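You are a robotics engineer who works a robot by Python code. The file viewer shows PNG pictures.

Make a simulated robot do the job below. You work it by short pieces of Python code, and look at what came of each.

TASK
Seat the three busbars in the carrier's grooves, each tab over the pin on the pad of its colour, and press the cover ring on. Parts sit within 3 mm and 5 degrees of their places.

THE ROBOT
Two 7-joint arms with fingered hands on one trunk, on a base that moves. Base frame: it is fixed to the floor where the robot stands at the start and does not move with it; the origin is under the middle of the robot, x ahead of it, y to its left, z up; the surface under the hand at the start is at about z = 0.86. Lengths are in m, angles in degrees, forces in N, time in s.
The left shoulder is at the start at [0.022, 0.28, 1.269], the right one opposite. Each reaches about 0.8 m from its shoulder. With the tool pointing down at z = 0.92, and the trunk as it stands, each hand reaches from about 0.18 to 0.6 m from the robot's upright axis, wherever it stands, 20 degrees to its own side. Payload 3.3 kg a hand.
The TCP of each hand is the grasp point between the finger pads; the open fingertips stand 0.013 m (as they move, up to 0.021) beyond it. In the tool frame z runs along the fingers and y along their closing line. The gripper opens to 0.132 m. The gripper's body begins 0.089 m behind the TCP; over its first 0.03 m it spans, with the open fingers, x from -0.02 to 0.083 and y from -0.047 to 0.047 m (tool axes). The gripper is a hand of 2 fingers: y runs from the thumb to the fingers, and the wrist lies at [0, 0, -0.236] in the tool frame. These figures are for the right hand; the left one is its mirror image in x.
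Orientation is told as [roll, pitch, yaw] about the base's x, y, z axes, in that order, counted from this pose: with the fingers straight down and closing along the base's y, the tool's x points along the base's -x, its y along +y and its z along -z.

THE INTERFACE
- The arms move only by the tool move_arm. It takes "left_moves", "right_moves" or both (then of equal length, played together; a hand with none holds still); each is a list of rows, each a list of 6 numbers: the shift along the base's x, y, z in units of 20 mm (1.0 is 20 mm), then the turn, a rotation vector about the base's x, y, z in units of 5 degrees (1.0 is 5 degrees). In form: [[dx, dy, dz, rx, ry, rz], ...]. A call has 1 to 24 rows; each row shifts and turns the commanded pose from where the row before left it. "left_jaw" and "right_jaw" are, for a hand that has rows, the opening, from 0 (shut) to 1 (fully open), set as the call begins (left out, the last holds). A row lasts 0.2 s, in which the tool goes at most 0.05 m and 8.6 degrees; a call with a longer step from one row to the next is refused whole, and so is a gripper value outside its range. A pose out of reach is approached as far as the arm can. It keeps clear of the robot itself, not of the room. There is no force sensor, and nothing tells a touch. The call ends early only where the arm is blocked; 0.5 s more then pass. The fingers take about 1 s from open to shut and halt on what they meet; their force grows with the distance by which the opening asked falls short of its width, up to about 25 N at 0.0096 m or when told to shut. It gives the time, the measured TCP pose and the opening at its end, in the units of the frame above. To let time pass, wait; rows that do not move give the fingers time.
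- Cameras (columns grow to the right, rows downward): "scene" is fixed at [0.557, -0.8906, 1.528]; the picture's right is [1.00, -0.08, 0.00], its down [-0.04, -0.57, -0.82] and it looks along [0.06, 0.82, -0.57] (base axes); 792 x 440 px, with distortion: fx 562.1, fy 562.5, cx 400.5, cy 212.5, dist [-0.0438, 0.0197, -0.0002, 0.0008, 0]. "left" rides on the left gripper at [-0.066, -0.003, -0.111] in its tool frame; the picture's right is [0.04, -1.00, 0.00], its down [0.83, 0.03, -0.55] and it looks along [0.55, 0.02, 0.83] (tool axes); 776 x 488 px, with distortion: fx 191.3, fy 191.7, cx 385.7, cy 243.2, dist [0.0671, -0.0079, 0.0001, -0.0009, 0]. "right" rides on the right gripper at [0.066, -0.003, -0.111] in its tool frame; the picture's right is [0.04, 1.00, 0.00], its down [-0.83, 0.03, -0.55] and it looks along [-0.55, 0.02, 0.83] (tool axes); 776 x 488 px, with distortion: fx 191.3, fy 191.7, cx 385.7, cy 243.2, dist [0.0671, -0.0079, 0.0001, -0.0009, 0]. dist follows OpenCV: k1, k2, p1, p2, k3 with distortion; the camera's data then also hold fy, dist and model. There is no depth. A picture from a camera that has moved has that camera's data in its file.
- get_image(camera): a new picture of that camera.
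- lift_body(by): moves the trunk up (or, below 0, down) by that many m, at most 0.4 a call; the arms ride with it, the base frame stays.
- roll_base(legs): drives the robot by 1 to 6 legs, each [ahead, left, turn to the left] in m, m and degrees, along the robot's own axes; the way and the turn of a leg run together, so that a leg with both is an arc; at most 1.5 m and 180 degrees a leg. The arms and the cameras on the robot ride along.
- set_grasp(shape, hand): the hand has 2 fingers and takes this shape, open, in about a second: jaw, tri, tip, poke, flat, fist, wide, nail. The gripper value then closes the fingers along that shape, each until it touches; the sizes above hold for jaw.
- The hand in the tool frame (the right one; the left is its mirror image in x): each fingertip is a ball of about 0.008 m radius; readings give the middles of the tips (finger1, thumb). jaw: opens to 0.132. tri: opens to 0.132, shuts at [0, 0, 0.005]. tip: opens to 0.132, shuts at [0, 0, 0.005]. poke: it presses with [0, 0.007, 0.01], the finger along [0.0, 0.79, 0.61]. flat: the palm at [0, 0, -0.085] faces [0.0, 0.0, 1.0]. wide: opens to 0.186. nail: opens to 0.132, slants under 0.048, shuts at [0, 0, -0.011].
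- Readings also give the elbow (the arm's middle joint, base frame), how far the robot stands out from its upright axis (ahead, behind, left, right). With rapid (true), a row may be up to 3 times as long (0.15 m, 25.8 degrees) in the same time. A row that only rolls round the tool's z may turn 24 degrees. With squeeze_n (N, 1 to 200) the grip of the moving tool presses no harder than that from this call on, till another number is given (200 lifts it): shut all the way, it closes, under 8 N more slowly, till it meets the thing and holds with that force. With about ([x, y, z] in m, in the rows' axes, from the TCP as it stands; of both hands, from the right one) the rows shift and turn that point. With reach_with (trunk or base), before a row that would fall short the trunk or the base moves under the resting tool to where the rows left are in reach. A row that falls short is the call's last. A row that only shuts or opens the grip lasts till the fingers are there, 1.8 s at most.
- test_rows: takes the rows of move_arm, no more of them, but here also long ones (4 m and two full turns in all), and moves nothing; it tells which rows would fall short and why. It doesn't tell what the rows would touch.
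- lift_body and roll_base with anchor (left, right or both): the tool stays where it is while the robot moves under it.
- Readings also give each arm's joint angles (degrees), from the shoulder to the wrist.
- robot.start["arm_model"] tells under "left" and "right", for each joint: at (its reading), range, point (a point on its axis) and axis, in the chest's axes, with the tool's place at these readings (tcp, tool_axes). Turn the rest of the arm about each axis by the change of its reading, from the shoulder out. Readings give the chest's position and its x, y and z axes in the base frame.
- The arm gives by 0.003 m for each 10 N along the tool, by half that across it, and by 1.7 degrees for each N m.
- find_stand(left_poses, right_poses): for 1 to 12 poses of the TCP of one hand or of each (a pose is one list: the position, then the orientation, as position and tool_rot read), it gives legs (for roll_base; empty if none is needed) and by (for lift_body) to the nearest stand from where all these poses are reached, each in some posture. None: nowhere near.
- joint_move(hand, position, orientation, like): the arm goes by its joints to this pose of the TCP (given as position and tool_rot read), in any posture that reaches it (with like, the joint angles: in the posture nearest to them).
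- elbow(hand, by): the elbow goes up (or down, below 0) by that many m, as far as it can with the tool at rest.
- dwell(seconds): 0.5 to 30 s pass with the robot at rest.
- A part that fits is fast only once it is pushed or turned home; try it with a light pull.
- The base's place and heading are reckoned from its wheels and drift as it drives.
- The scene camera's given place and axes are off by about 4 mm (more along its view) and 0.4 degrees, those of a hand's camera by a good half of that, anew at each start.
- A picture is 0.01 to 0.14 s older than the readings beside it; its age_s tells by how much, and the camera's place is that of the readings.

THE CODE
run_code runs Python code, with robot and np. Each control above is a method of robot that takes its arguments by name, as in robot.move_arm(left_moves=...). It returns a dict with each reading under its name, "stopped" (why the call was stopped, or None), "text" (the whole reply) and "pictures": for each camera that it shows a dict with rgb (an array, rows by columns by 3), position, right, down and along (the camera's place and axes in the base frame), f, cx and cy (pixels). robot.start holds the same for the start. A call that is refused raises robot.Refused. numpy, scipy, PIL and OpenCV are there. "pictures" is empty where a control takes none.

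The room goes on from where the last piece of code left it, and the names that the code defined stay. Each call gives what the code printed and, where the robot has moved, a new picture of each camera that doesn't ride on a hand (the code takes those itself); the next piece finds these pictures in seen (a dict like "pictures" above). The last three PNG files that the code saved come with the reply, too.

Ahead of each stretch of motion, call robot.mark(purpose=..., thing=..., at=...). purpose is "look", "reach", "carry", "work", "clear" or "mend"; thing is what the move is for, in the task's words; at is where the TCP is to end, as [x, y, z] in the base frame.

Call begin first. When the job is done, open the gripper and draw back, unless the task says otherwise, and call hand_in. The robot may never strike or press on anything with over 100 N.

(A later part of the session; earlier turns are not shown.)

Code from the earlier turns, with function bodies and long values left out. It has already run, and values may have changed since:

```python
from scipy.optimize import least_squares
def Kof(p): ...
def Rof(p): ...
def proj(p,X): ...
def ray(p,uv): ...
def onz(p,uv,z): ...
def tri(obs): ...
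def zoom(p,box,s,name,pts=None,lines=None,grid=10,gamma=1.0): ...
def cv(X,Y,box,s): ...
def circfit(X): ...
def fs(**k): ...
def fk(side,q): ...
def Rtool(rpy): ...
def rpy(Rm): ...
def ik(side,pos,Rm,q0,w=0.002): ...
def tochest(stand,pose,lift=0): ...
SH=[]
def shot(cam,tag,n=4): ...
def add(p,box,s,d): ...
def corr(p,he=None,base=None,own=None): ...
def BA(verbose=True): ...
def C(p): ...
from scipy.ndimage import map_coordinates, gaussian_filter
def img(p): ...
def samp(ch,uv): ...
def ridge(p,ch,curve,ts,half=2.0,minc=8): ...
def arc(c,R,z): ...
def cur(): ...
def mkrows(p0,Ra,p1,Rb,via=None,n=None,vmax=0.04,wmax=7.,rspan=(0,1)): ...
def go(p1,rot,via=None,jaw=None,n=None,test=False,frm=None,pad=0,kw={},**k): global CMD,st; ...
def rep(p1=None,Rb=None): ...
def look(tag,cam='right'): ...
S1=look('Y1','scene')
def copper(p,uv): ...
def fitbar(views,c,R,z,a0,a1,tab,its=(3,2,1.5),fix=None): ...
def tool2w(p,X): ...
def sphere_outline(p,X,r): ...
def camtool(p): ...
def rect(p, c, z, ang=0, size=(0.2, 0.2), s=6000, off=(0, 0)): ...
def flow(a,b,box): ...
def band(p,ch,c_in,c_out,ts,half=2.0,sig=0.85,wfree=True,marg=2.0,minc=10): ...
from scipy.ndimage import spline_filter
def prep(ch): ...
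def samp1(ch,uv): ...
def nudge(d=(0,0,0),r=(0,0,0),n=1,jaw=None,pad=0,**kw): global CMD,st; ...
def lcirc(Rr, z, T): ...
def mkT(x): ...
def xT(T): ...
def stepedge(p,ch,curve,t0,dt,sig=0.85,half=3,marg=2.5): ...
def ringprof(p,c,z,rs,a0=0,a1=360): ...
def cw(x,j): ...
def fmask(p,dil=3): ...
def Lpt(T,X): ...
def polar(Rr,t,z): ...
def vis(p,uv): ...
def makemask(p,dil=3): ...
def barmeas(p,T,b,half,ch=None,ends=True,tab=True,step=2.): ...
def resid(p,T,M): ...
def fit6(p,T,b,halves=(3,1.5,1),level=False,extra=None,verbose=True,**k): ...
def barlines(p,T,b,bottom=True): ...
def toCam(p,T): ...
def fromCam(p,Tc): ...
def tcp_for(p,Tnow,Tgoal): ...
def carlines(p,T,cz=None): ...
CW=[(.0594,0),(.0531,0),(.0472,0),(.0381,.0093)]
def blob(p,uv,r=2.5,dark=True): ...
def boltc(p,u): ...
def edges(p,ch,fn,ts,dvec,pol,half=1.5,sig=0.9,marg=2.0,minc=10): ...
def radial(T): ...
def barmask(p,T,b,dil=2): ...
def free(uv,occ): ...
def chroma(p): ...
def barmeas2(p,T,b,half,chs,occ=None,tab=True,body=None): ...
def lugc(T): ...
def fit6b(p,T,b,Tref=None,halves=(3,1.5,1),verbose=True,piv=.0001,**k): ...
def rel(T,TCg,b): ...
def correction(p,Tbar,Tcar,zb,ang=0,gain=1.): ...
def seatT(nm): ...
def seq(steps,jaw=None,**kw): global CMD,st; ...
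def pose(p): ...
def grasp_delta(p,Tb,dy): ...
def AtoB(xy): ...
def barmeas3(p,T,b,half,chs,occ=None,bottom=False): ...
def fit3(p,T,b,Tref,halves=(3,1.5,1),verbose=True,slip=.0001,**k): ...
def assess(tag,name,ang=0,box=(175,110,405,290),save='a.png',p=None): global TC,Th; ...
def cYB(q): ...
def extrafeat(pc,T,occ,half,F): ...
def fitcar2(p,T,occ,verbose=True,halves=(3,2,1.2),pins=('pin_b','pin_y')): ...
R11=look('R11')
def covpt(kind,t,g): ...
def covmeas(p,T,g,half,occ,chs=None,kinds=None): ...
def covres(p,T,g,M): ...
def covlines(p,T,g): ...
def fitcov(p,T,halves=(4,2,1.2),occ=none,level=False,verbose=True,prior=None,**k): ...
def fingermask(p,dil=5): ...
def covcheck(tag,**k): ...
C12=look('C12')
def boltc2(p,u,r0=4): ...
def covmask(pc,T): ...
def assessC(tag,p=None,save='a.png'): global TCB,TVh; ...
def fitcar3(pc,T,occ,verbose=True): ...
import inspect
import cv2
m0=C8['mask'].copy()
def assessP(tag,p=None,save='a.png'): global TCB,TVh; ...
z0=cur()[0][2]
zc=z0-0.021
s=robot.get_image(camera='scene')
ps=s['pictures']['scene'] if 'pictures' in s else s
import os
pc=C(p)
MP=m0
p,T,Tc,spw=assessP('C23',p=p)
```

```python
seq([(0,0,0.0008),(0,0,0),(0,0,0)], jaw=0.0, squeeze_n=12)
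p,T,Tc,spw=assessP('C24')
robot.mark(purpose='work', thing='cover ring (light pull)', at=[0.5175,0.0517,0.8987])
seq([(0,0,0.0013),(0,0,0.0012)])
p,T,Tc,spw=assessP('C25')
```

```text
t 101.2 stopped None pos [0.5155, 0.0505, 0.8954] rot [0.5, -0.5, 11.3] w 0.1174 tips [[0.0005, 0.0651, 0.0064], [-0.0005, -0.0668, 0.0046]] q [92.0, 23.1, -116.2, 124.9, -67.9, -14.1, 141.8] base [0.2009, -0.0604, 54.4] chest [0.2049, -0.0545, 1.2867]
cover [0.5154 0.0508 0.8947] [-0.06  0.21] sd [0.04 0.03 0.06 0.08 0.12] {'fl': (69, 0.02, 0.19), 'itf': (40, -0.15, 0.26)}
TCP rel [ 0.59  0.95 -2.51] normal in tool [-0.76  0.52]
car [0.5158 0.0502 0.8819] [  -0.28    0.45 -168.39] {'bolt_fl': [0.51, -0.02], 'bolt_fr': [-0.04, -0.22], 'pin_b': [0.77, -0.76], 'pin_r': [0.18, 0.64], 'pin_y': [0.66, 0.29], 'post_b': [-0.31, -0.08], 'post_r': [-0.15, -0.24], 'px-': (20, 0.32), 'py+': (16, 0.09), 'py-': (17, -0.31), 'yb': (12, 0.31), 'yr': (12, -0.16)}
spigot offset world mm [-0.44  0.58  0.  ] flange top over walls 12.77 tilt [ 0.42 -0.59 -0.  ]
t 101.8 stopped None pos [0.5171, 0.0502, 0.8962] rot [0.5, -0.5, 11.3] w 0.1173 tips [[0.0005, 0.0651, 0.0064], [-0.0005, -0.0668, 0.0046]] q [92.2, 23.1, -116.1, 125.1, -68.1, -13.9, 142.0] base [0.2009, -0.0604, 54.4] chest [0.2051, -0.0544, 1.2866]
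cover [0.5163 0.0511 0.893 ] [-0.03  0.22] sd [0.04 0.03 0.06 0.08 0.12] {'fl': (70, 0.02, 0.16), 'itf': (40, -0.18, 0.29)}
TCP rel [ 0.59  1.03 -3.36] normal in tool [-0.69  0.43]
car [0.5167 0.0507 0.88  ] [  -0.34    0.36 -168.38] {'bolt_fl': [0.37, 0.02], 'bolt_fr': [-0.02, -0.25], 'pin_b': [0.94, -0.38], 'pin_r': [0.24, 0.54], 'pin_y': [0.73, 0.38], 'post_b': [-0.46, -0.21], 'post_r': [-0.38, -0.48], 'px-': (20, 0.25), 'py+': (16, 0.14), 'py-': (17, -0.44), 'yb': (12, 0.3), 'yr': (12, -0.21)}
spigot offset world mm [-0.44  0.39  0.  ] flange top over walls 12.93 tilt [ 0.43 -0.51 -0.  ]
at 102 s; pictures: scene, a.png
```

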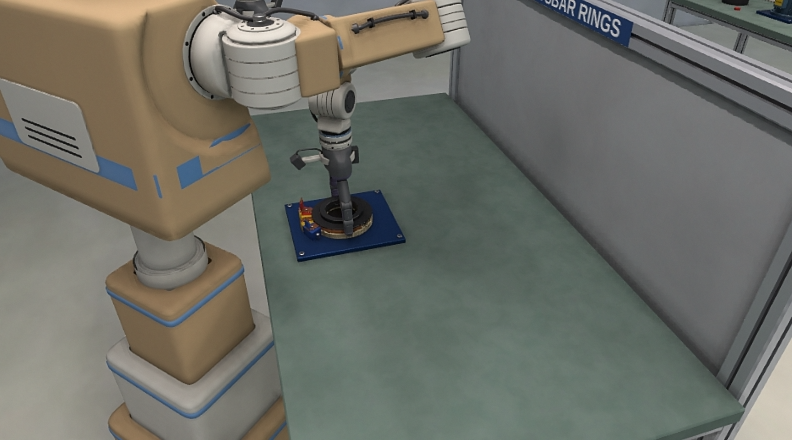

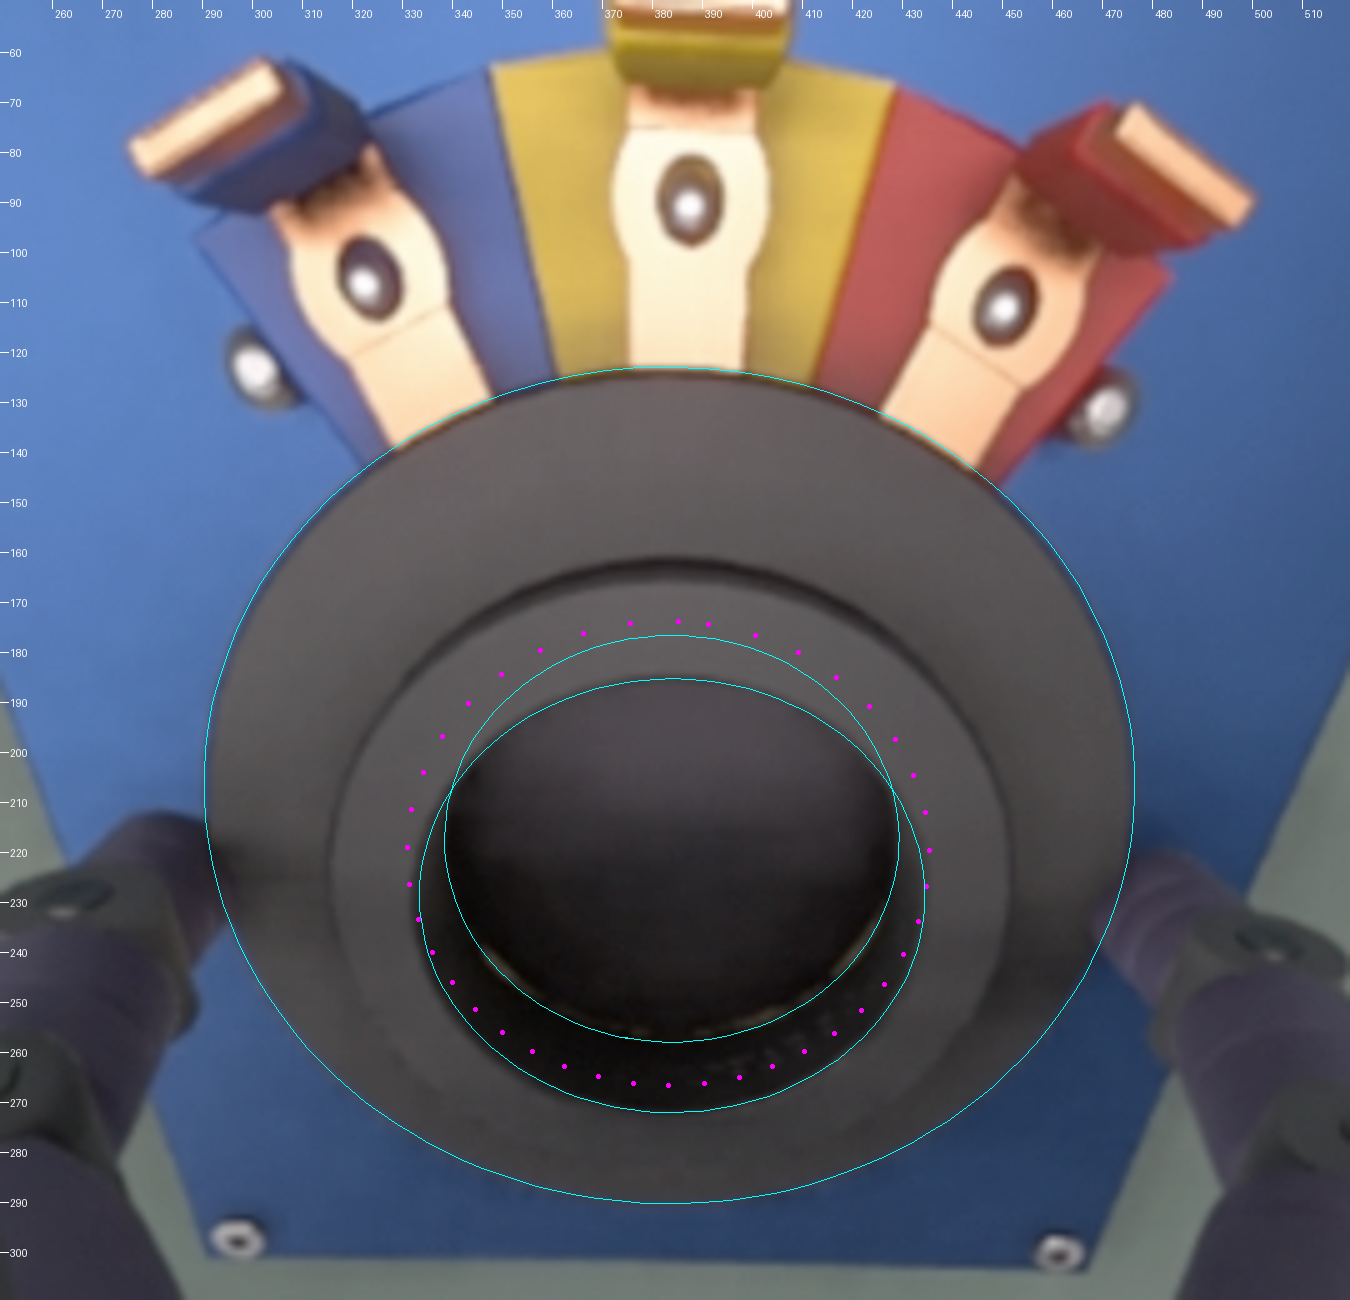

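```python
seq([(0,0,0.0016)])
p,T,Tc,spw=assessP('C26')
```

```text
t 102.4 stopped None pos [0.5164, 0.0503, 0.9003] rot [0.6, -0.5, 11.3] w 0.1173 tips [[0.0005, 0.0651, 0.0064], [-0.0005, -0.0668, 0.0046]] q [92.5, 23.3, -115.9, 125.3, -68.2, -13.6, 142.0] base [0.2009, -0.0605, 54.4] chest [0.2049, -0.0546, 1.2867]
cover [0.5164 0.0508 0.895 ] [ 0.38 -0.83] sd [0.05 0.04 0.06 0.08 0.13] {'fl': (69, 0.03, 0.18), 'itf': (40, -0.23, 0.36)}
TCP rel [ 0.2   1.1  -3.49] normal in tool [0.6  0.36]
car [0.5168 0.0505 0.8801] [  -0.31    0.17 -168.35] {'bolt_fl': [0.14, 0.04], 'bolt_fr': [0.01, -0.14], 'pin_b': [1.06, -0.32], 'pin_r': [0.13, 0.46], 'pin_y': [0.73, 0.35], 'post_b': [-0.33, -0.33], 'post_r': [-0.46, -0.32], 'px-': (20, 0.16), 'py+': (17, 0.21), 'py-': (17, -0.31), 'yb': (12, 0.21), 'yr': (12, -0.14)}
spigot offset world mm [-0.24  0.33  0.  ] flange top over walls 14.91 tilt [-0.05  0.73  0.  ]
at 102 s; pictures: scene, a.png
```

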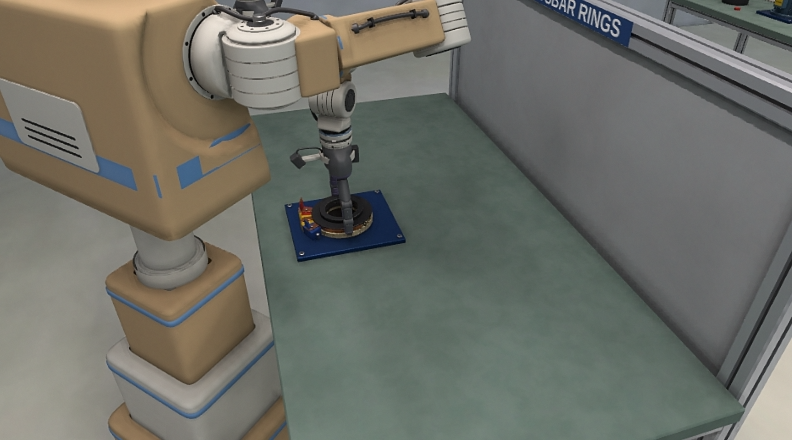

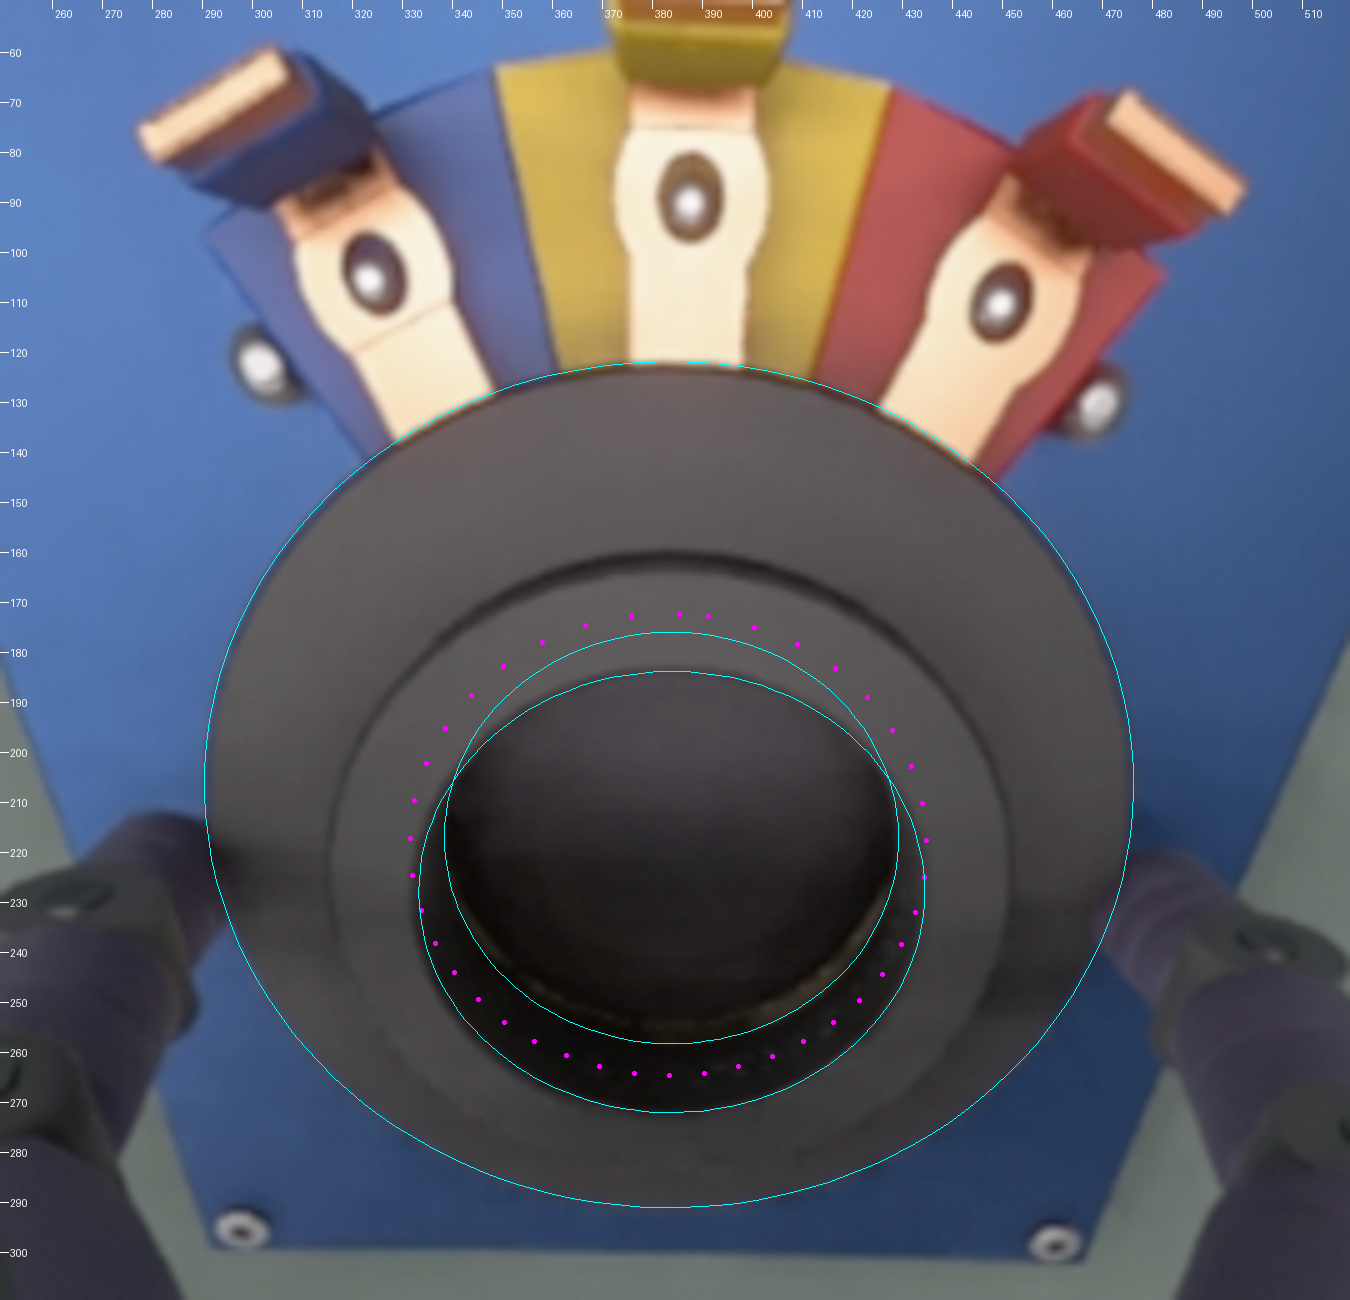

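```python
import types
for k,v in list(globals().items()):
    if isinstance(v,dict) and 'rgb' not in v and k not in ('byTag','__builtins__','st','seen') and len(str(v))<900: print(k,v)
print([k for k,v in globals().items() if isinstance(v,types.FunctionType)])
print(os.listdir('pics'))
```

```text
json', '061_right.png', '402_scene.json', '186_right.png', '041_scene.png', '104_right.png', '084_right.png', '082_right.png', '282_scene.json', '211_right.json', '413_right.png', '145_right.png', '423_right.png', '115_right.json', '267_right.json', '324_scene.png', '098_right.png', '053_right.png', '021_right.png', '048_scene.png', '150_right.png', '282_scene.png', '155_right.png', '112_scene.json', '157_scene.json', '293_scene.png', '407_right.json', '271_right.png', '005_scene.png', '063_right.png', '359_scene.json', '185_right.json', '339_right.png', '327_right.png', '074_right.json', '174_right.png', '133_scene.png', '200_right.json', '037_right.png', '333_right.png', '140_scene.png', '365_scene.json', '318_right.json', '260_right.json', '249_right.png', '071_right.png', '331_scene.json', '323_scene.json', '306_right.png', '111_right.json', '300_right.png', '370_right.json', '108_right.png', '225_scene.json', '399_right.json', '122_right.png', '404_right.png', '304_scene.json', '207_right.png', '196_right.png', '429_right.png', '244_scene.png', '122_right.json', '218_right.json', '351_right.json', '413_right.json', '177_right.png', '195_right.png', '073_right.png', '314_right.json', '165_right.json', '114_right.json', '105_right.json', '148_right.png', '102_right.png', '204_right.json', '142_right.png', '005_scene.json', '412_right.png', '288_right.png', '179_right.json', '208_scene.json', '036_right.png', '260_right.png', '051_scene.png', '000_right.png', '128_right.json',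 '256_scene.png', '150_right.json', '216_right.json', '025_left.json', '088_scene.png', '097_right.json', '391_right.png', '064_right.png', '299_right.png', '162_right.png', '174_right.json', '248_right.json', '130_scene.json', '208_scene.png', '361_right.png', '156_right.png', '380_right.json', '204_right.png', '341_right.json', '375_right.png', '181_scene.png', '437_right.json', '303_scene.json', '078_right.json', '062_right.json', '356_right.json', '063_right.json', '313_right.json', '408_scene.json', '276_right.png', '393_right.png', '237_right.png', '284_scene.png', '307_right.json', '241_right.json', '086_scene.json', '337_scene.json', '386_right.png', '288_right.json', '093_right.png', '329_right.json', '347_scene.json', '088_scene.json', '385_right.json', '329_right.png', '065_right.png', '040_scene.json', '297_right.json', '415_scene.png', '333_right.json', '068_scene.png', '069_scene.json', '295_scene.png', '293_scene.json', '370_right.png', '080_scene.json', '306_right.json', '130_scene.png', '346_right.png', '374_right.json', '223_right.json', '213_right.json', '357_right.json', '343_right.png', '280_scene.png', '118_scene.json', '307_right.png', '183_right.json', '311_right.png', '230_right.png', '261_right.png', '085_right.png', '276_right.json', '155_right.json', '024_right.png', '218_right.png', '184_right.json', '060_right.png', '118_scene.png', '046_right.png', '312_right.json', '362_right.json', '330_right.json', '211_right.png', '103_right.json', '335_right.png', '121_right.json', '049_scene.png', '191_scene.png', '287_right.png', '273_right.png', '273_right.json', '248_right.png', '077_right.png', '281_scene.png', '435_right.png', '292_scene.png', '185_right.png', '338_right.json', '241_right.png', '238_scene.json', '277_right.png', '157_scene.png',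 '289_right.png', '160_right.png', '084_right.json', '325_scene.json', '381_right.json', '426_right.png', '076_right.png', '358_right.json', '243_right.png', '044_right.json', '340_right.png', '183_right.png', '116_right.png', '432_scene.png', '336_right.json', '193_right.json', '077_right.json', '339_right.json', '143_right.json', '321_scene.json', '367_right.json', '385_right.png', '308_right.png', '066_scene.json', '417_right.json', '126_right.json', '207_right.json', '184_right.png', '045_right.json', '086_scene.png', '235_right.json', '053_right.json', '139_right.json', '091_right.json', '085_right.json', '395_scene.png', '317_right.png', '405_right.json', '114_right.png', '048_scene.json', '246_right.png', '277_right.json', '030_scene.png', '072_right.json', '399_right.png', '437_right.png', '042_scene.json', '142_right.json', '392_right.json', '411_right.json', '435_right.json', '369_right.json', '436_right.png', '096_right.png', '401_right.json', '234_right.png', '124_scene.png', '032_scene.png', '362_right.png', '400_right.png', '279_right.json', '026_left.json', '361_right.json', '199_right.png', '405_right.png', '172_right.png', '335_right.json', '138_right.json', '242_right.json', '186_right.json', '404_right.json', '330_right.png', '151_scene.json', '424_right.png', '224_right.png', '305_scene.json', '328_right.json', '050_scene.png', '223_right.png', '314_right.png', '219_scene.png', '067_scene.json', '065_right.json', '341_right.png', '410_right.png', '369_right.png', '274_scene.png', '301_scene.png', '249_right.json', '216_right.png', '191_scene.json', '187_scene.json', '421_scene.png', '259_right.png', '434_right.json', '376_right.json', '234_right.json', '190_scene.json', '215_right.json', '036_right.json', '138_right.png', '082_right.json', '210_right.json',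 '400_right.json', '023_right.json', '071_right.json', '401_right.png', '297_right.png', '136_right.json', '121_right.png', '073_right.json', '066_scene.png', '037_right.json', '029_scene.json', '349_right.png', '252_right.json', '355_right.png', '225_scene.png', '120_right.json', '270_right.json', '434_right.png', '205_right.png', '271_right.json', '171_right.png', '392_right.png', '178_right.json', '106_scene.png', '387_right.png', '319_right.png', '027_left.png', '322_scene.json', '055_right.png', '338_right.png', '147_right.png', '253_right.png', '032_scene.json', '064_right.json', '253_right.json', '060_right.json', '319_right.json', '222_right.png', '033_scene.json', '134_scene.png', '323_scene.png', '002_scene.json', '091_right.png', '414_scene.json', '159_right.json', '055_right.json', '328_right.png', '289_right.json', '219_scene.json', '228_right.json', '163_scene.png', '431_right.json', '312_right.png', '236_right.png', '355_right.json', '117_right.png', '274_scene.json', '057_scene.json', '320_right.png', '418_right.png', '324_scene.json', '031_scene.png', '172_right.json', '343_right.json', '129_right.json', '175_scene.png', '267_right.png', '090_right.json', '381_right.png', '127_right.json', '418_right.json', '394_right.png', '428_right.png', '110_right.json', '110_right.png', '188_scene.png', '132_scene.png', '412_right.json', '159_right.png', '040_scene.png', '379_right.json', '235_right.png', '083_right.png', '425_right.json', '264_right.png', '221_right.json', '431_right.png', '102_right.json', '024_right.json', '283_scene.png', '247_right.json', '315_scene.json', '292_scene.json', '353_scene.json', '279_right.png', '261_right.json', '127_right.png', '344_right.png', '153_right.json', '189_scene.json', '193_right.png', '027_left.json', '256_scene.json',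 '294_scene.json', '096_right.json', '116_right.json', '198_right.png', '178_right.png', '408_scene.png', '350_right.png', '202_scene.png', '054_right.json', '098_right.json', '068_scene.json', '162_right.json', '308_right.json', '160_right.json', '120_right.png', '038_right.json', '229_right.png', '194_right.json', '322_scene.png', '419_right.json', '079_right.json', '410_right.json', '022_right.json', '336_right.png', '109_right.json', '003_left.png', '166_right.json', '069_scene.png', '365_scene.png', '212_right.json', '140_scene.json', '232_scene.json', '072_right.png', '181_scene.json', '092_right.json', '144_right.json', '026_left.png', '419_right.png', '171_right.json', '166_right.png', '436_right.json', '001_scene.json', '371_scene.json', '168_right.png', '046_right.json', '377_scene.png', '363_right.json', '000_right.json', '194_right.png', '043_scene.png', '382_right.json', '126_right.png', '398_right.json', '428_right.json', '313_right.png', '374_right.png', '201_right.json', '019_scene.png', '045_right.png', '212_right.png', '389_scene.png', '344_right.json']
at 102 s; pictures: none, as the robot has not moved
```

```python
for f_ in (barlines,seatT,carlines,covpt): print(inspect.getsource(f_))
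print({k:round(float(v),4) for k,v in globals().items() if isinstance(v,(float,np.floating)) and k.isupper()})
ims=[]
for nm in ['C1','C2','C3','C4','C5','C6','C7','C8','C9','C10','C11']:
    q=globals()[nm]; print(nm,np.round(q['position'],3))
from PIL import Image
W=Image.new('RGB',(776*2,488*2))
for i,nm in enumerate(['C1','C2','C9','C10']):
    W.paste(Image.fromarray(np.asarray(globals()[nm]['rgb']).astype(np.uint8)),(776*(i%2),488*(i//2)))
W.save('a.png')
zoom(S1,(480,230,640,350),8,'b.png',gamma=.6)
```

```text
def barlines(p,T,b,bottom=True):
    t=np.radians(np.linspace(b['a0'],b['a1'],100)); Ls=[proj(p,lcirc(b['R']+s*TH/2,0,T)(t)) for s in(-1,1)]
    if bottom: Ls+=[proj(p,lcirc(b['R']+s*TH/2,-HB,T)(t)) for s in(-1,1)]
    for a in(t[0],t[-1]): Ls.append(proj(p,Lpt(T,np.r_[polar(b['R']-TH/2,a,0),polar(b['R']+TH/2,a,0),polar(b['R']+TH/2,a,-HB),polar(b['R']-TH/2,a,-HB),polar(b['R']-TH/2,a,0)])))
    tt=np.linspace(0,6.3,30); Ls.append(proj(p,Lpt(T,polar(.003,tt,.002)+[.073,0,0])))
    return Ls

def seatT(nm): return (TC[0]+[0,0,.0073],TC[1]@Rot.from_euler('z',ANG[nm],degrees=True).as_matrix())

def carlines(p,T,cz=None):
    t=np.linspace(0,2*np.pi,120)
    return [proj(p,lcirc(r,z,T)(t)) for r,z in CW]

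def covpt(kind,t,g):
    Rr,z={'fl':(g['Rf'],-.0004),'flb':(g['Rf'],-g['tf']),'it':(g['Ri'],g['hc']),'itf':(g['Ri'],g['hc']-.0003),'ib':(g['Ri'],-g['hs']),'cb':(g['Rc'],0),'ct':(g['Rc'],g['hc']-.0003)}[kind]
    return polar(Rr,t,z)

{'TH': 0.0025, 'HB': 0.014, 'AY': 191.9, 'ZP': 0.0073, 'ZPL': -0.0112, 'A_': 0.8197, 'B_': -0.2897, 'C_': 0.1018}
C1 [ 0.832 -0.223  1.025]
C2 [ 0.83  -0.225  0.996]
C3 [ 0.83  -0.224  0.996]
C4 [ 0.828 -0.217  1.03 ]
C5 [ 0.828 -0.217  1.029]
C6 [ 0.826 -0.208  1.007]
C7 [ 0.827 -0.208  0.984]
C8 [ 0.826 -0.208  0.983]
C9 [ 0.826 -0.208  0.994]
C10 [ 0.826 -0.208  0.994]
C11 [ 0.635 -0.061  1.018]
at 102 s; pictures: a.png, b.png
```

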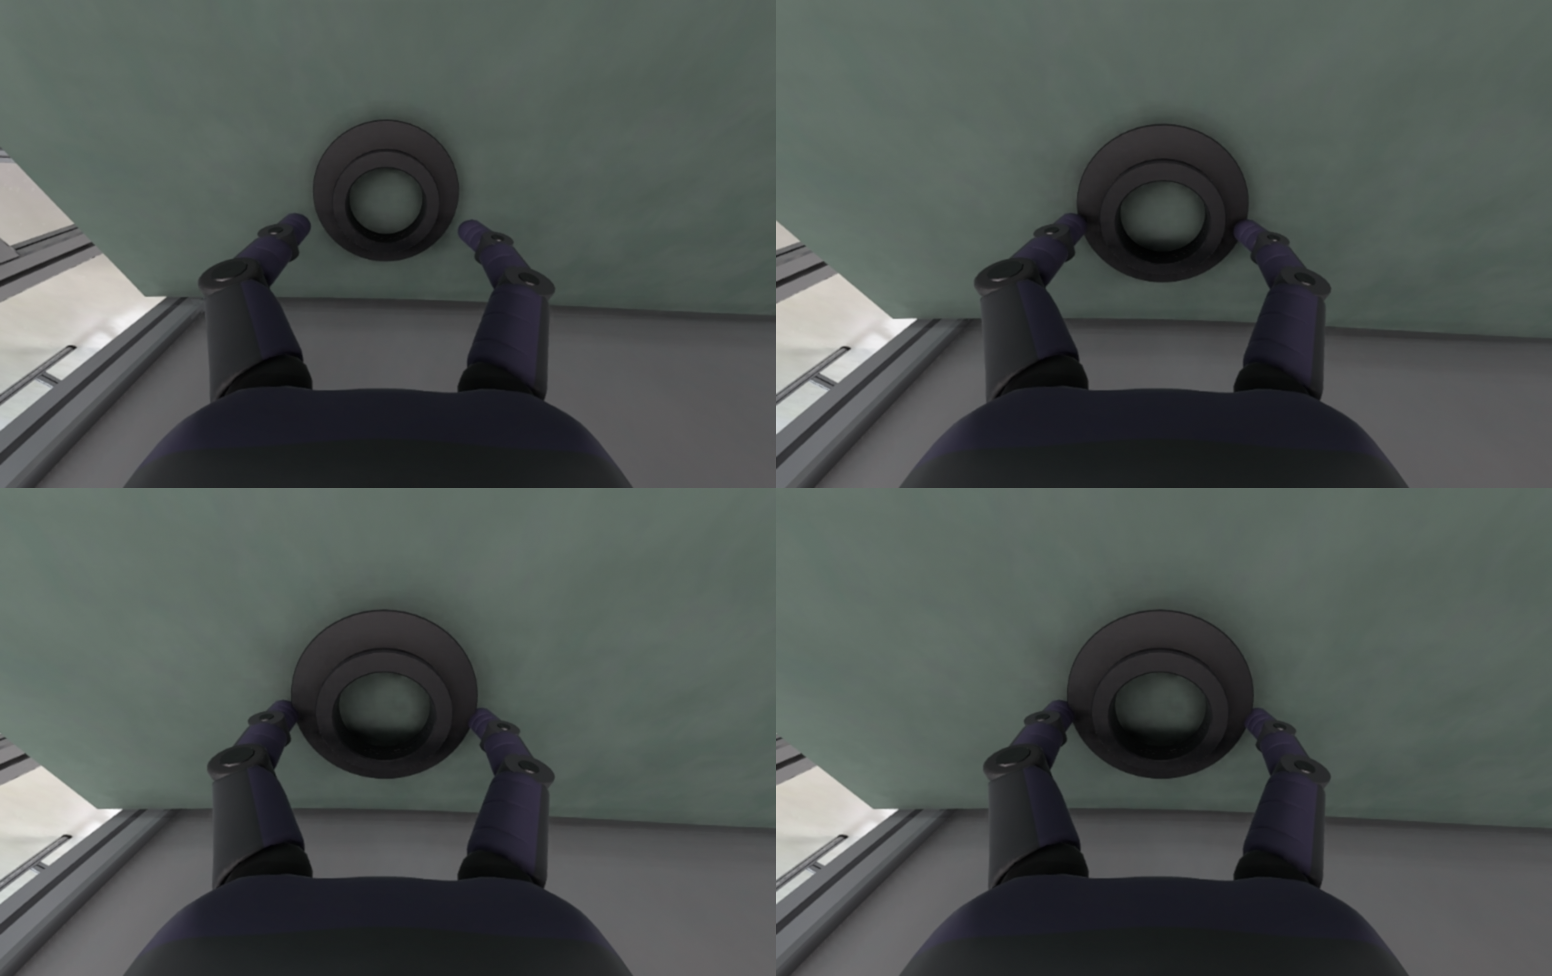

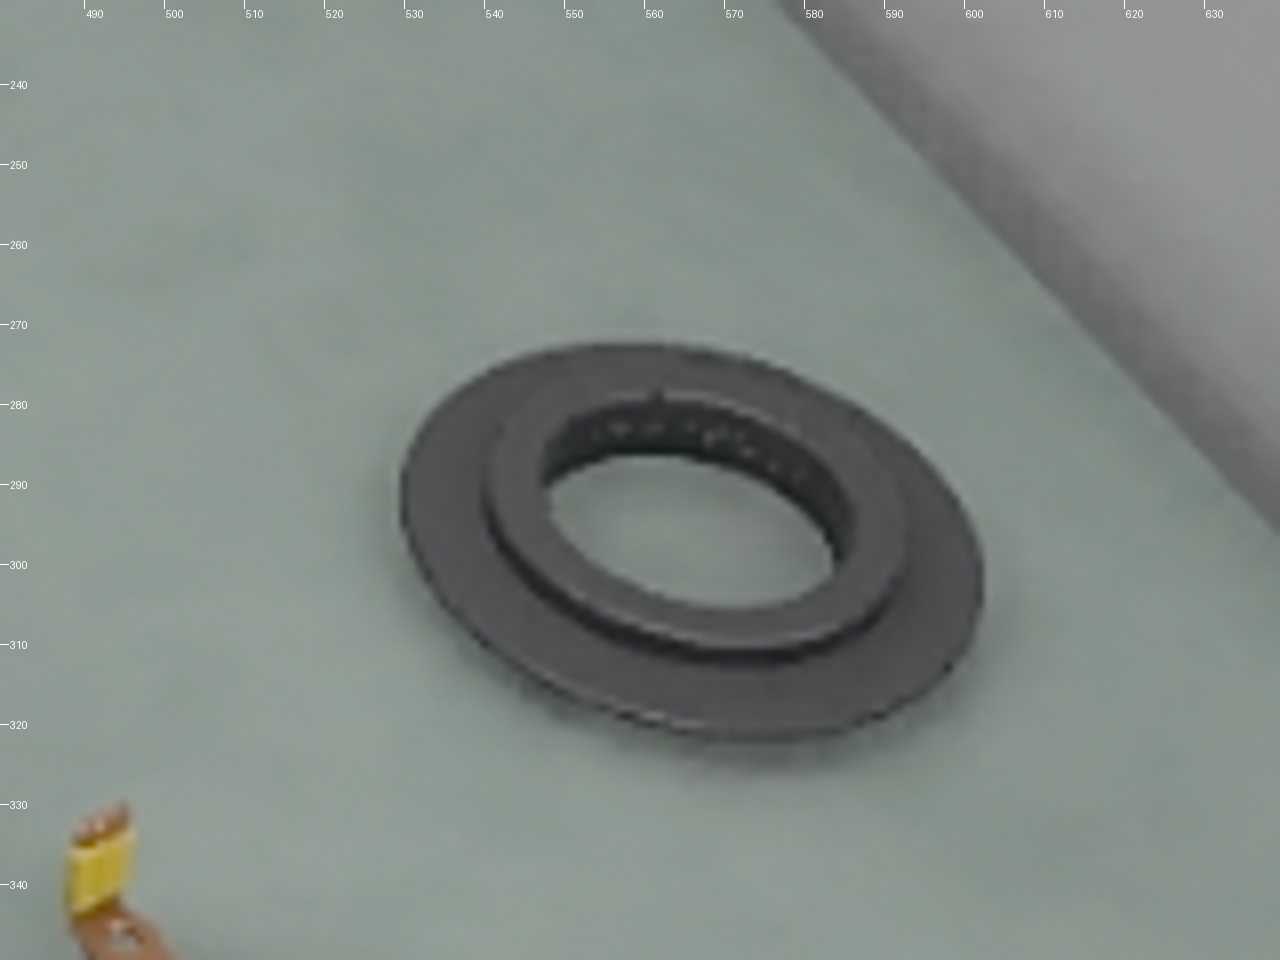

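```python
import json,glob
fs_=sorted(glob.glob('pics/*_right.json'))[-70:]
for f_ in fs_:
    d=json.load(open(f_))
    print(f_[5:8],np.round(d.get('position'),4),d.get('age_s'),end=' | ')
print(); print(json.load(open(fs_[-1])))
```

```text
335 [ 0.8264 -0.2078  0.9939] 0.021 | 336 [ 0.8264 -0.2078  0.9939] 0.021 | 338 [ 0.8264 -0.2078  0.9939] 0.021 | 339 [ 0.8264 -0.2078  0.9939] 0.021 | 340 [ 0.8264 -0.2078  0.9939] 0.021 | 341 [ 0.8264 -0.2078  0.9939] 0.021 | 343 [ 0.6351 -0.0613  1.0184] 0.032 | 344 [ 0.6351 -0.0613  1.0184] 0.032 | 345 [ 0.6351 -0.0613  1.0184] 0.032 | 346 [ 0.6351 -0.0613  1.0184] 0.032 | 349 [0.4544 0.0363 1.0236] 0.042 | 350 [0.4544 0.0363 1.0236] 0.042 | 351 [0.4544 0.0363 1.0236] 0.042 | 352 [0.4544 0.0363 1.0236] 0.042 | 355 [0.453  0.0364 1.0142] 0.023 | 356 [0.453  0.0364 1.0142] 0.023 | 357 [0.453  0.0364 1.0142] 0.023 | 358 [0.453  0.0364 1.0142] 0.023 | 361 [0.4524 0.0376 1.0106] 0.038 | 362 [0.4524 0.0376 1.0106] 0.038 | 363 [0.4524 0.0376 1.0106] 0.038 | 364 [0.4524 0.0376 1.0106] 0.038 | 367 [0.4519 0.0373 1.0076] 0.019 | 368 [0.4519 0.0373 1.0076] 0.019 | 369 [0.4519 0.0373 1.0076] 0.019 | 370 [0.4519 0.0373 1.0076] 0.019 | 373 [0.4527 0.0371 1.0046] 0.033 | 374 [0.4527 0.0371 1.0046] 0.033 | 375 [0.4527 0.0371 1.0046] 0.033 | 376 [0.4527 0.0371 1.0046] 0.033 | 379 [0.4513 0.0375 1.0072] 0.032 | 380 [0.4513 0.0375 1.0072] 0.032 | 381 [0.4513 0.0375 1.0072] 0.032 | 382 [0.4513 0.0375 1.0072] 0.032 | 385 [0.4523 0.0367 1.0106] 0.03 | 386 [0.4523 0.0367 1.0106] 0.03 | 387 [0.4523 0.0367 1.0106] 0.03 | 388 [0.4523 0.0367 1.0106] 0.03 | 391 [0.4536 0.0376 1.0082] 0.045 | 392 [0.4536 0.0376 1.0082] 0.045 | 393 [0.4536 0.0376 1.0082] 0.045 | 394 [0.4536 0.0376 1.0082] 0.045 | 398 [0.4531 0.0344 1.0206] 0.021 | 399 [0.4531 0.0344 1.0206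] 0.021 | 400 [0.4531 0.0344 1.0206] 0.021 | 401 [0.4531 0.0344 1.0206] 0.021 | 404 [0.4521 0.0342 1.0156] 0.034 | 405 [0.4521 0.0342 1.0156] 0.034 | 406 [0.4521 0.0342 1.0156] 0.034 | 407 [0.4521 0.0342 1.0156] 0.034 | 410 [0.4545 0.0359 1.0166] 0.025 | 411 [0.4545 0.0359 1.0166] 0.025 | 412 [0.4545 0.0359 1.0166] 0.025 | 413 [0.4545 0.0359 1.0166] 0.025 | 417 [0.4523 0.035  1.0058] 0.022 | 418 [0.4523 0.035  1.0058] 0.022 | 419 [0.4523 0.035  1.0058] 0.022 | 420 [0.4523 0.035  1.0058] 0.022 | 423 [0.4501 0.0344 1.0076] 0.019 | 424 [0.4501 0.0344 1.0076] 0.019 | 425 [0.4501 0.0344 1.0076] 0.019 | 426 [0.4501 0.0344 1.0076] 0.019 | 428 [0.4511 0.035  1.0068] 0.025 | 429 [0.4511 0.035  1.0068] 0.025 | 430 [0.4511 0.035  1.0068] 0.025 | 431 [0.4511 0.035  1.0068] 0.025 | 434 [0.452  0.0346 1.0092] 0.023 | 435 [0.452  0.0346 1.0092] 0.023 | 436 [0.452  0.0346 1.0092] 0.023 | 437 [0.452  0.0346 1.0092] 0.023 | 
{'position': [0.452, 0.0346, 1.0092], 'right': [-0.2392, 0.9709, 0.0105], 'down': [0.8072, 0.1928, 0.5578], 'along': [0.5395, 0.1419, -0.8299], 'f': 191.3, 'cx': 385.7, 'cy': 243.2, 'fy': 191.7, 'dist': [0.0671, -0.0079, 0.0001, -0.0009, 0], 'model': 'radial', 'age_s': 0.023}
at 102 s; pictures: none, as the robot has not moved
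```

```python
PS={q['tag']:q for q in SH if q['cam']=='right'}
tags=['C12','C13','C14','C15','C16','C17','C18','C19','C23','C24','C25','C26']
def ecc(a,b,box):
    x0,y0,x1,y1=box
    A=cv2.resize(a['f32'][y0:y1,x0:x1].mean(2),None,fx=4,fy=4,interpolation=cv2.INTER_CUBIC).astype(np.float32)
    B=cv2.resize(b['f32'][y0:y1,x0:x1].mean(2),None,fx=4,fy=4,interpolation=cv2.INTER_CUBIC).astype(np.float32)
    w=np.eye(2,3,dtype=np.float32)
    try: cc,w=cv2.findTransformECC(A,B,w,cv2.MOTION_TRANSLATION,(3,100,1e-6),None,5)
    except Exception as e: return None
    return (w[:,2]/4).round(2).tolist()
for t_ in tags:
    q=PS[t_]; ref=PS['C15'] if t_ in tags[:8] else PS['C24']
    print(t_,'tcp',q['tcp'],'w',q['w'],'tips',q['tips'].tolist(),'L knuckle',ecc(ref,q,(250,222,278,242)),'R knuckle',ecc(ref,q,(488,228,515,248)))
W=Image.new('RGB',(6*260,2*2*260))
for i,t_ in enumerate(tags):
    a=(255*(PS[t_]['f32']/255)**.6).clip(0,255).astype(np.uint8)
    for j,bx in enumerate([(255,200,307,252),(455,205,507,257)]):
        W.paste(Image.fromarray(a).crop(bx).resize((260,260),Image.BICUBIC),(260*(i%6),260*(2*(i//6)+j)))
W.save('a.png')
```

```text
C12 tcp [0.5199 0.0532 0.9121] w 0.1148 tips [[0.0004, 0.0645, 0.0059], [0.0, -0.0682, 0.0055]] L knuckle [0.11999999731779099, -0.019999999552965164] R knuckle [-0.23999999463558197, 0.029999999329447746]
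C13 tcp [0.5173 0.0509 0.9045] w 0.1148 tips [[0.0004, 0.0645, 0.0059], [0.0, -0.0682, 0.0055]] L knuckle [0.07999999821186066, -0.019999999552965164] R knuckle [-0.09000000357627869, 0.029999999329447746]
C14 tcp [0.5167 0.0531 0.8998] w 0.1149 tips [[0.0004, 0.0645, 0.0059], [0.0, -0.0682, 0.0055]] L knuckle [-0.009999999776482582, -0.009999999776482582] R knuckle [-0.3199999928474426, -0.07999999821186066]
C15 tcp [0.5175 0.0519 0.8967] w 0.1149 tips [[0.0004, 0.0645, 0.0059], [0.0, -0.0682, 0.0055]] L knuckle [-0.0, -0.0] R knuckle [-0.0, 0.0]
C16 tcp [0.5171 0.0512 0.894 ] w 0.1141 tips [[0.0005, 0.0624, 0.006], [0.0, -0.0667, 0.0053]] L knuckle [0.9100000262260437, -0.05000000074505806] R knuckle [1.090000033378601, 0.36000001430511475]
C17 tcp [0.5187 0.0516 0.8967] w 0.1144 tips [[0.0002, 0.064, 0.0062], [0.0, -0.0667, 0.0053]] L knuckle [1.25, -0.11999999731779099] R knuckle [-0.05999999865889549, -0.009999999776482582]
C18 tcp [0.5165 0.0513 0.9   ] w 0.1144 tips [[0.0002, 0.064, 0.0062], [0.0, -0.0667, 0.0053]] L knuckle [1.149999976158142, -0.10999999940395355] R knuckle [-0.6600000262260437, -0.18000000715255737]
C19 tcp [0.517  0.0508 0.8979] w 0.1144 tips [[0.0005, 0.0635, 0.0056], [0.0, -0.0667, 0.0053]] L knuckle [1.0399999618530273, -0.09000000357627869] R knuckle [-0.4000000059604645, -0.07999999821186066]
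C23 tcp [0.5175 0.0517 0.8954] w 0.131 tips [[0.0001, 0.0745, 0.0049], [-0.0002, -0.0754, 0.0043]] L knuckle [-9.920000076293945, -0.0] R knuckle [7.590000152587891, 0.3799999952316284]
C24 tcp [0.5155 0.0505 0.8954] w 0.1174 tips [[0.0005, 0.0651, 0.0064], [-0.0005, -0.0668, 0.0046]] L knuckle [-0.0, -0.0] R knuckle [0.0, -0.0]
C25 tcp [0.5171 0.0502 0.8962] w 0.1173 tips [[0.0005, 0.0651, 0.0064], [-0.0005, -0.0668, 0.0046]] L knuckle [0.3400000035762787, -0.009999999776482582] R knuckle [-0.27000001072883606, -0.05000000074505806]
C26 tcp [0.5164 0.0503 0.9003] w 0.1173 tips [[0.0005, 0.0651, 0.0064], [-0.0005, -0.0668, 0.0046]] L knuckle [0.38999998569488525, -0.019999999552965164] R knuckle [-0.5799999833106995, -0.10000000149011612]
at 102 s; pictures: a.png
```

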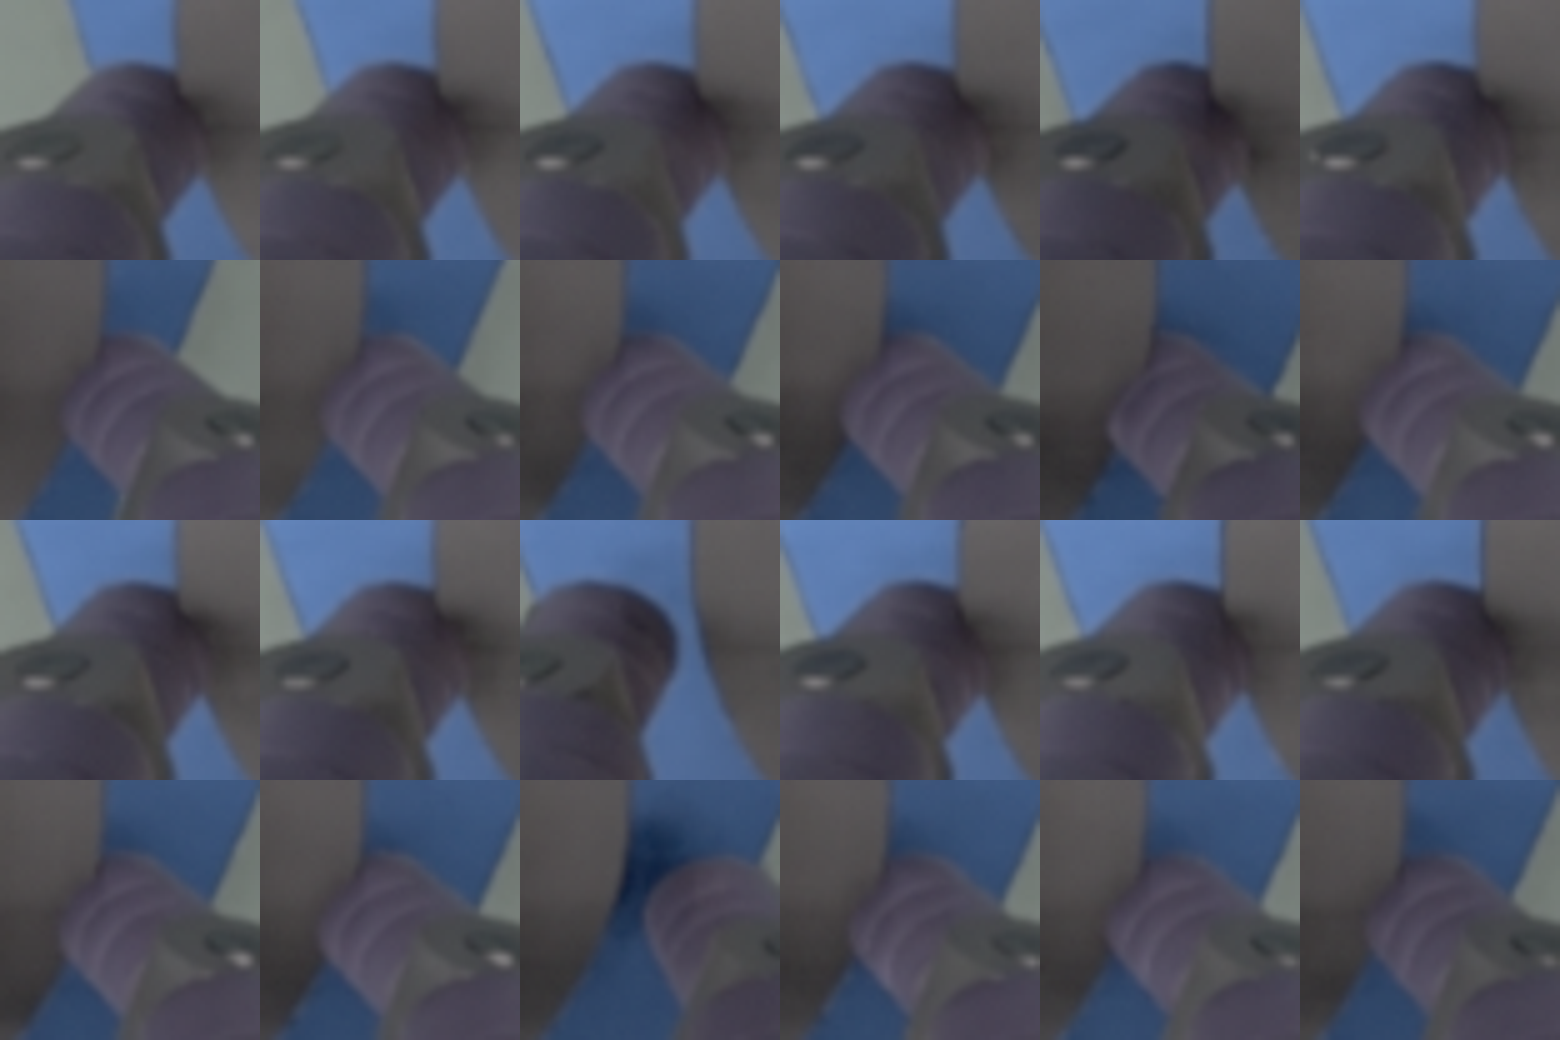

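```python
sc=[q for q in SH if q['cam']=='scene']; print([q['tag'] for q in sc])
files=sorted(glob.glob('pics/*_scene.png'))
box=(520,262,612,332)
ims=[np.asarray(Image.open(f_).convert('RGB')).astype(np.float32) for f_ in files]
ref=S1['f32'][box[1]:box[3],box[0]:box[2]]
d=[np.abs(i[box[1]:box[3],box[0]:box[2]]-ref).mean() for i in ims]
sel=[i for i,x in zip(ims,d) if x<4]; print(len(sel),np.round(d,1))
AV=np.mean(sel,0)
q=dict(S1); q['f32']=AV; q['rgb']=AV.clip(0,255).astype(np.uint8)
SAV=q
zoom(q,box,14,'a.png',gamma=.6)
print(CW)
print(np.round(AV[314:328,566:576,1].mean(1),1)); print(np.round(AV[266:280,556:562,1].mean(1),1))
print(np.round(AV[289:294,524:535,1].mean(0),1)); print(np.round(AV[299:304,597:608,1].mean(0),1))
```

```text
['A', 'Y1', 'Y2', 'Y12', 'B9', 'C2', 'C3', 'C4', 'C7']
52 [ 1.6  1.6  1.6  1.6  1.6  1.3  1.3  1.3  1.3  1.3  0.7  0.7  0.7  0.7
  0.5  0.5  0.5  0.5  4.3  4.3  4.3  4.3  4.3  3.8  5.6  5.7  1.6  1.6
  1.6  1.6  1.6  1.6  1.6  1.6  1.6  1.6  1.6  1.3  1.3  1.3  1.6  1.6
  1.6  1.6  1.6  1.6  1.6  1.6  1.6  3.5  2.9  2.8  3.2  1.9  1.9  1.9
  1.9  1.9  1.9 10.2 12.7 12.7 12.7 12.7 12.7 13.8 13.8 13.8 13.8 13.8
 17.6 17.6 17.6 17.6 17.6 18.3 19.  19.  19.  19.  19.  18.7 20.3 26.8
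 30.  30.2 30.3 30.4 30.4 30.3 30.3 30.4 30.1 30.1 30.1 30.1 30.3 30.3
 30.3]
[(0.0594, 0), (0.0531, 0), (0.0472, 0), (0.0381, 0.0093)]
[35.  34.2 35.  35.3 37.3 37.1 44.7 34.9 35.5 49.6 53.6 64.  75.7 86. ]
[101.4 101.8 100.3  98.7  96.3 100.1  82.7  34.5  36.9  37.4  37.1  37.3
  37.8  45.1]
[99.3 95.5 91.5 87.9 86.3 84.9 29.5 38.4 38.6 38.5 38.2]
[33.6 35.4 35.8 36.7 35.5 35.8 88.4 91.2 91.2 93.1 95.5]
at 102 s; pictures: a.png
```

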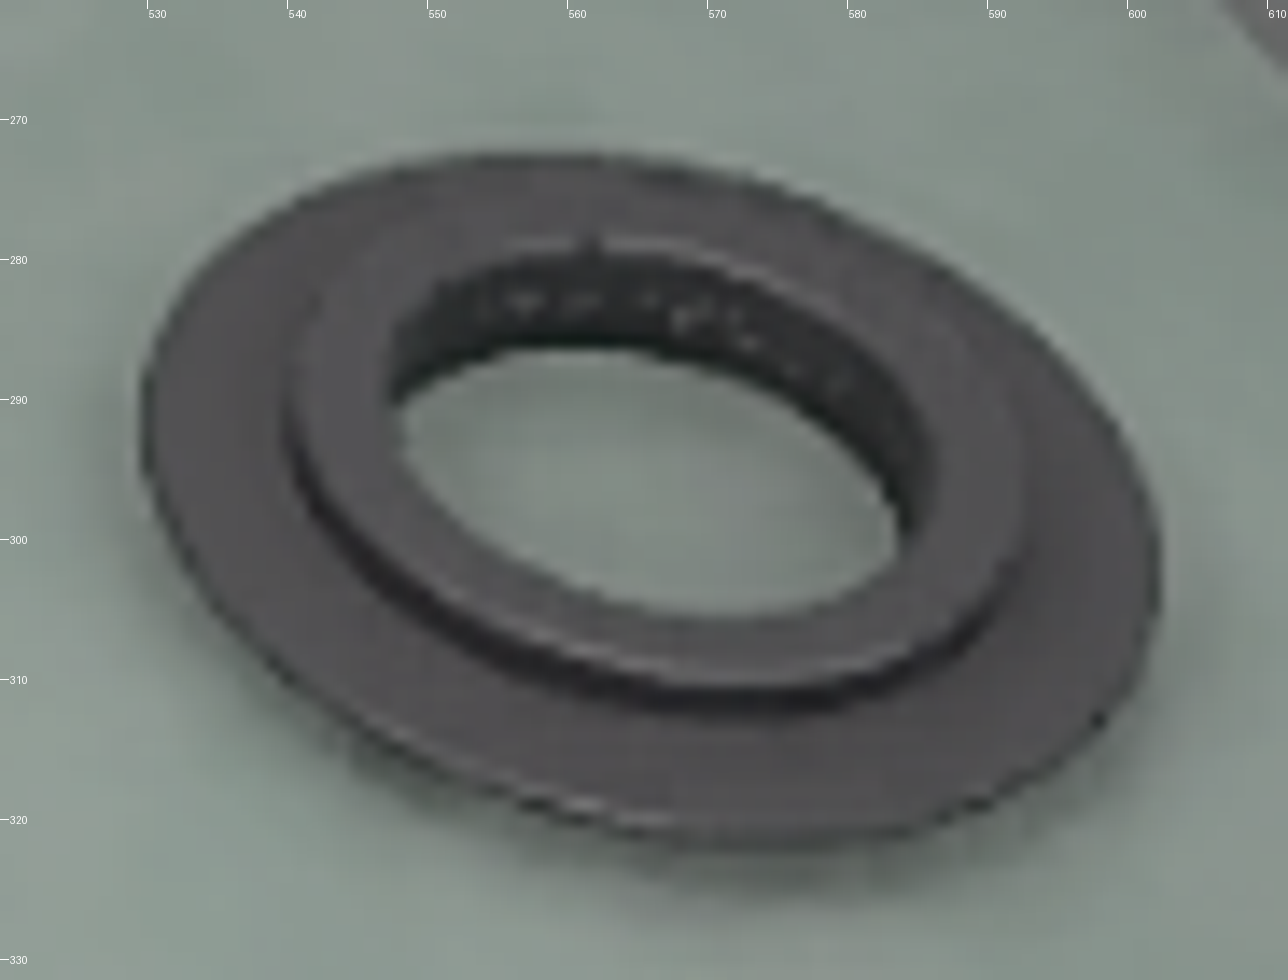

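```python
pcS=C(SAV); G=SAV['f32'][...,1]
Gs=spline_filter(G,3)
def sil(x):
    cx,cy,R,tf=x; t=np.linspace(0,2*np.pi,180,endpoint=False)
    cam=np.array(pcS['position']); out=[]
    P=np.c_[cx+R*np.cos(t),cy+R*np.sin(t),np.full(len(t),0.8697)]
    near=((cam[:2]-P[:,:2])*np.c_[np.cos(t),np.sin(t)]).sum(1)>0
    P[near,2]-=tf
    return proj(pcS,P),near
c0=onz(pcS,np.array([566.,297.]),0.8697); c0=np.ravel(c0)
x=np.array([c0[0],c0[1],0.0606,0.003])
for it in range(4):
    U,near=sil(x); tan=np.roll(U,-1,0)-np.roll(U,1,0); N=np.c_[tan[:,1],-tan[:,0]]; N/=np.linalg.norm(N,axis=1)[:,None]
    N*=np.sign(((U-U.mean(0))*N).sum(1))[:,None]
    s_=np.arange(-1.5,1.51,.05) if it else np.arange(-3,3.01,.05)
    E=[]
    for u,n in zip(U,N):
        Q=u+s_[:,None]*n; v=map_coordinates(Gs,[Q[:,1],Q[:,0]],order=3,prefilter=False); g_=np.gradient(v); E.append(u+s_[np.argmax(g_)]*n)
    E=np.array(E)
    r_=least_squares(lambda x:((sil(x)[0]-E)*N).sum(1),x,x_scale=.001,loss='soft_l1',f_scale=.2); x=r_.x
    print(x.round(5),r_.fun.std().round(3))
zoom(SAV,box,14,'a.png',gamma=.6,lines=[sil(x)[0]])
```

```text
[ 0.89862 -0.20192  0.06084  0.00345] 0.823
[ 0.89856 -0.20206  0.06099  0.00299] 0.137
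[ 0.89855 -0.20207  0.061    0.00296] 0.136
[ 0.89855 -0.20207  0.061    0.00296] 0.136
at 102 s; pictures: a.png
```

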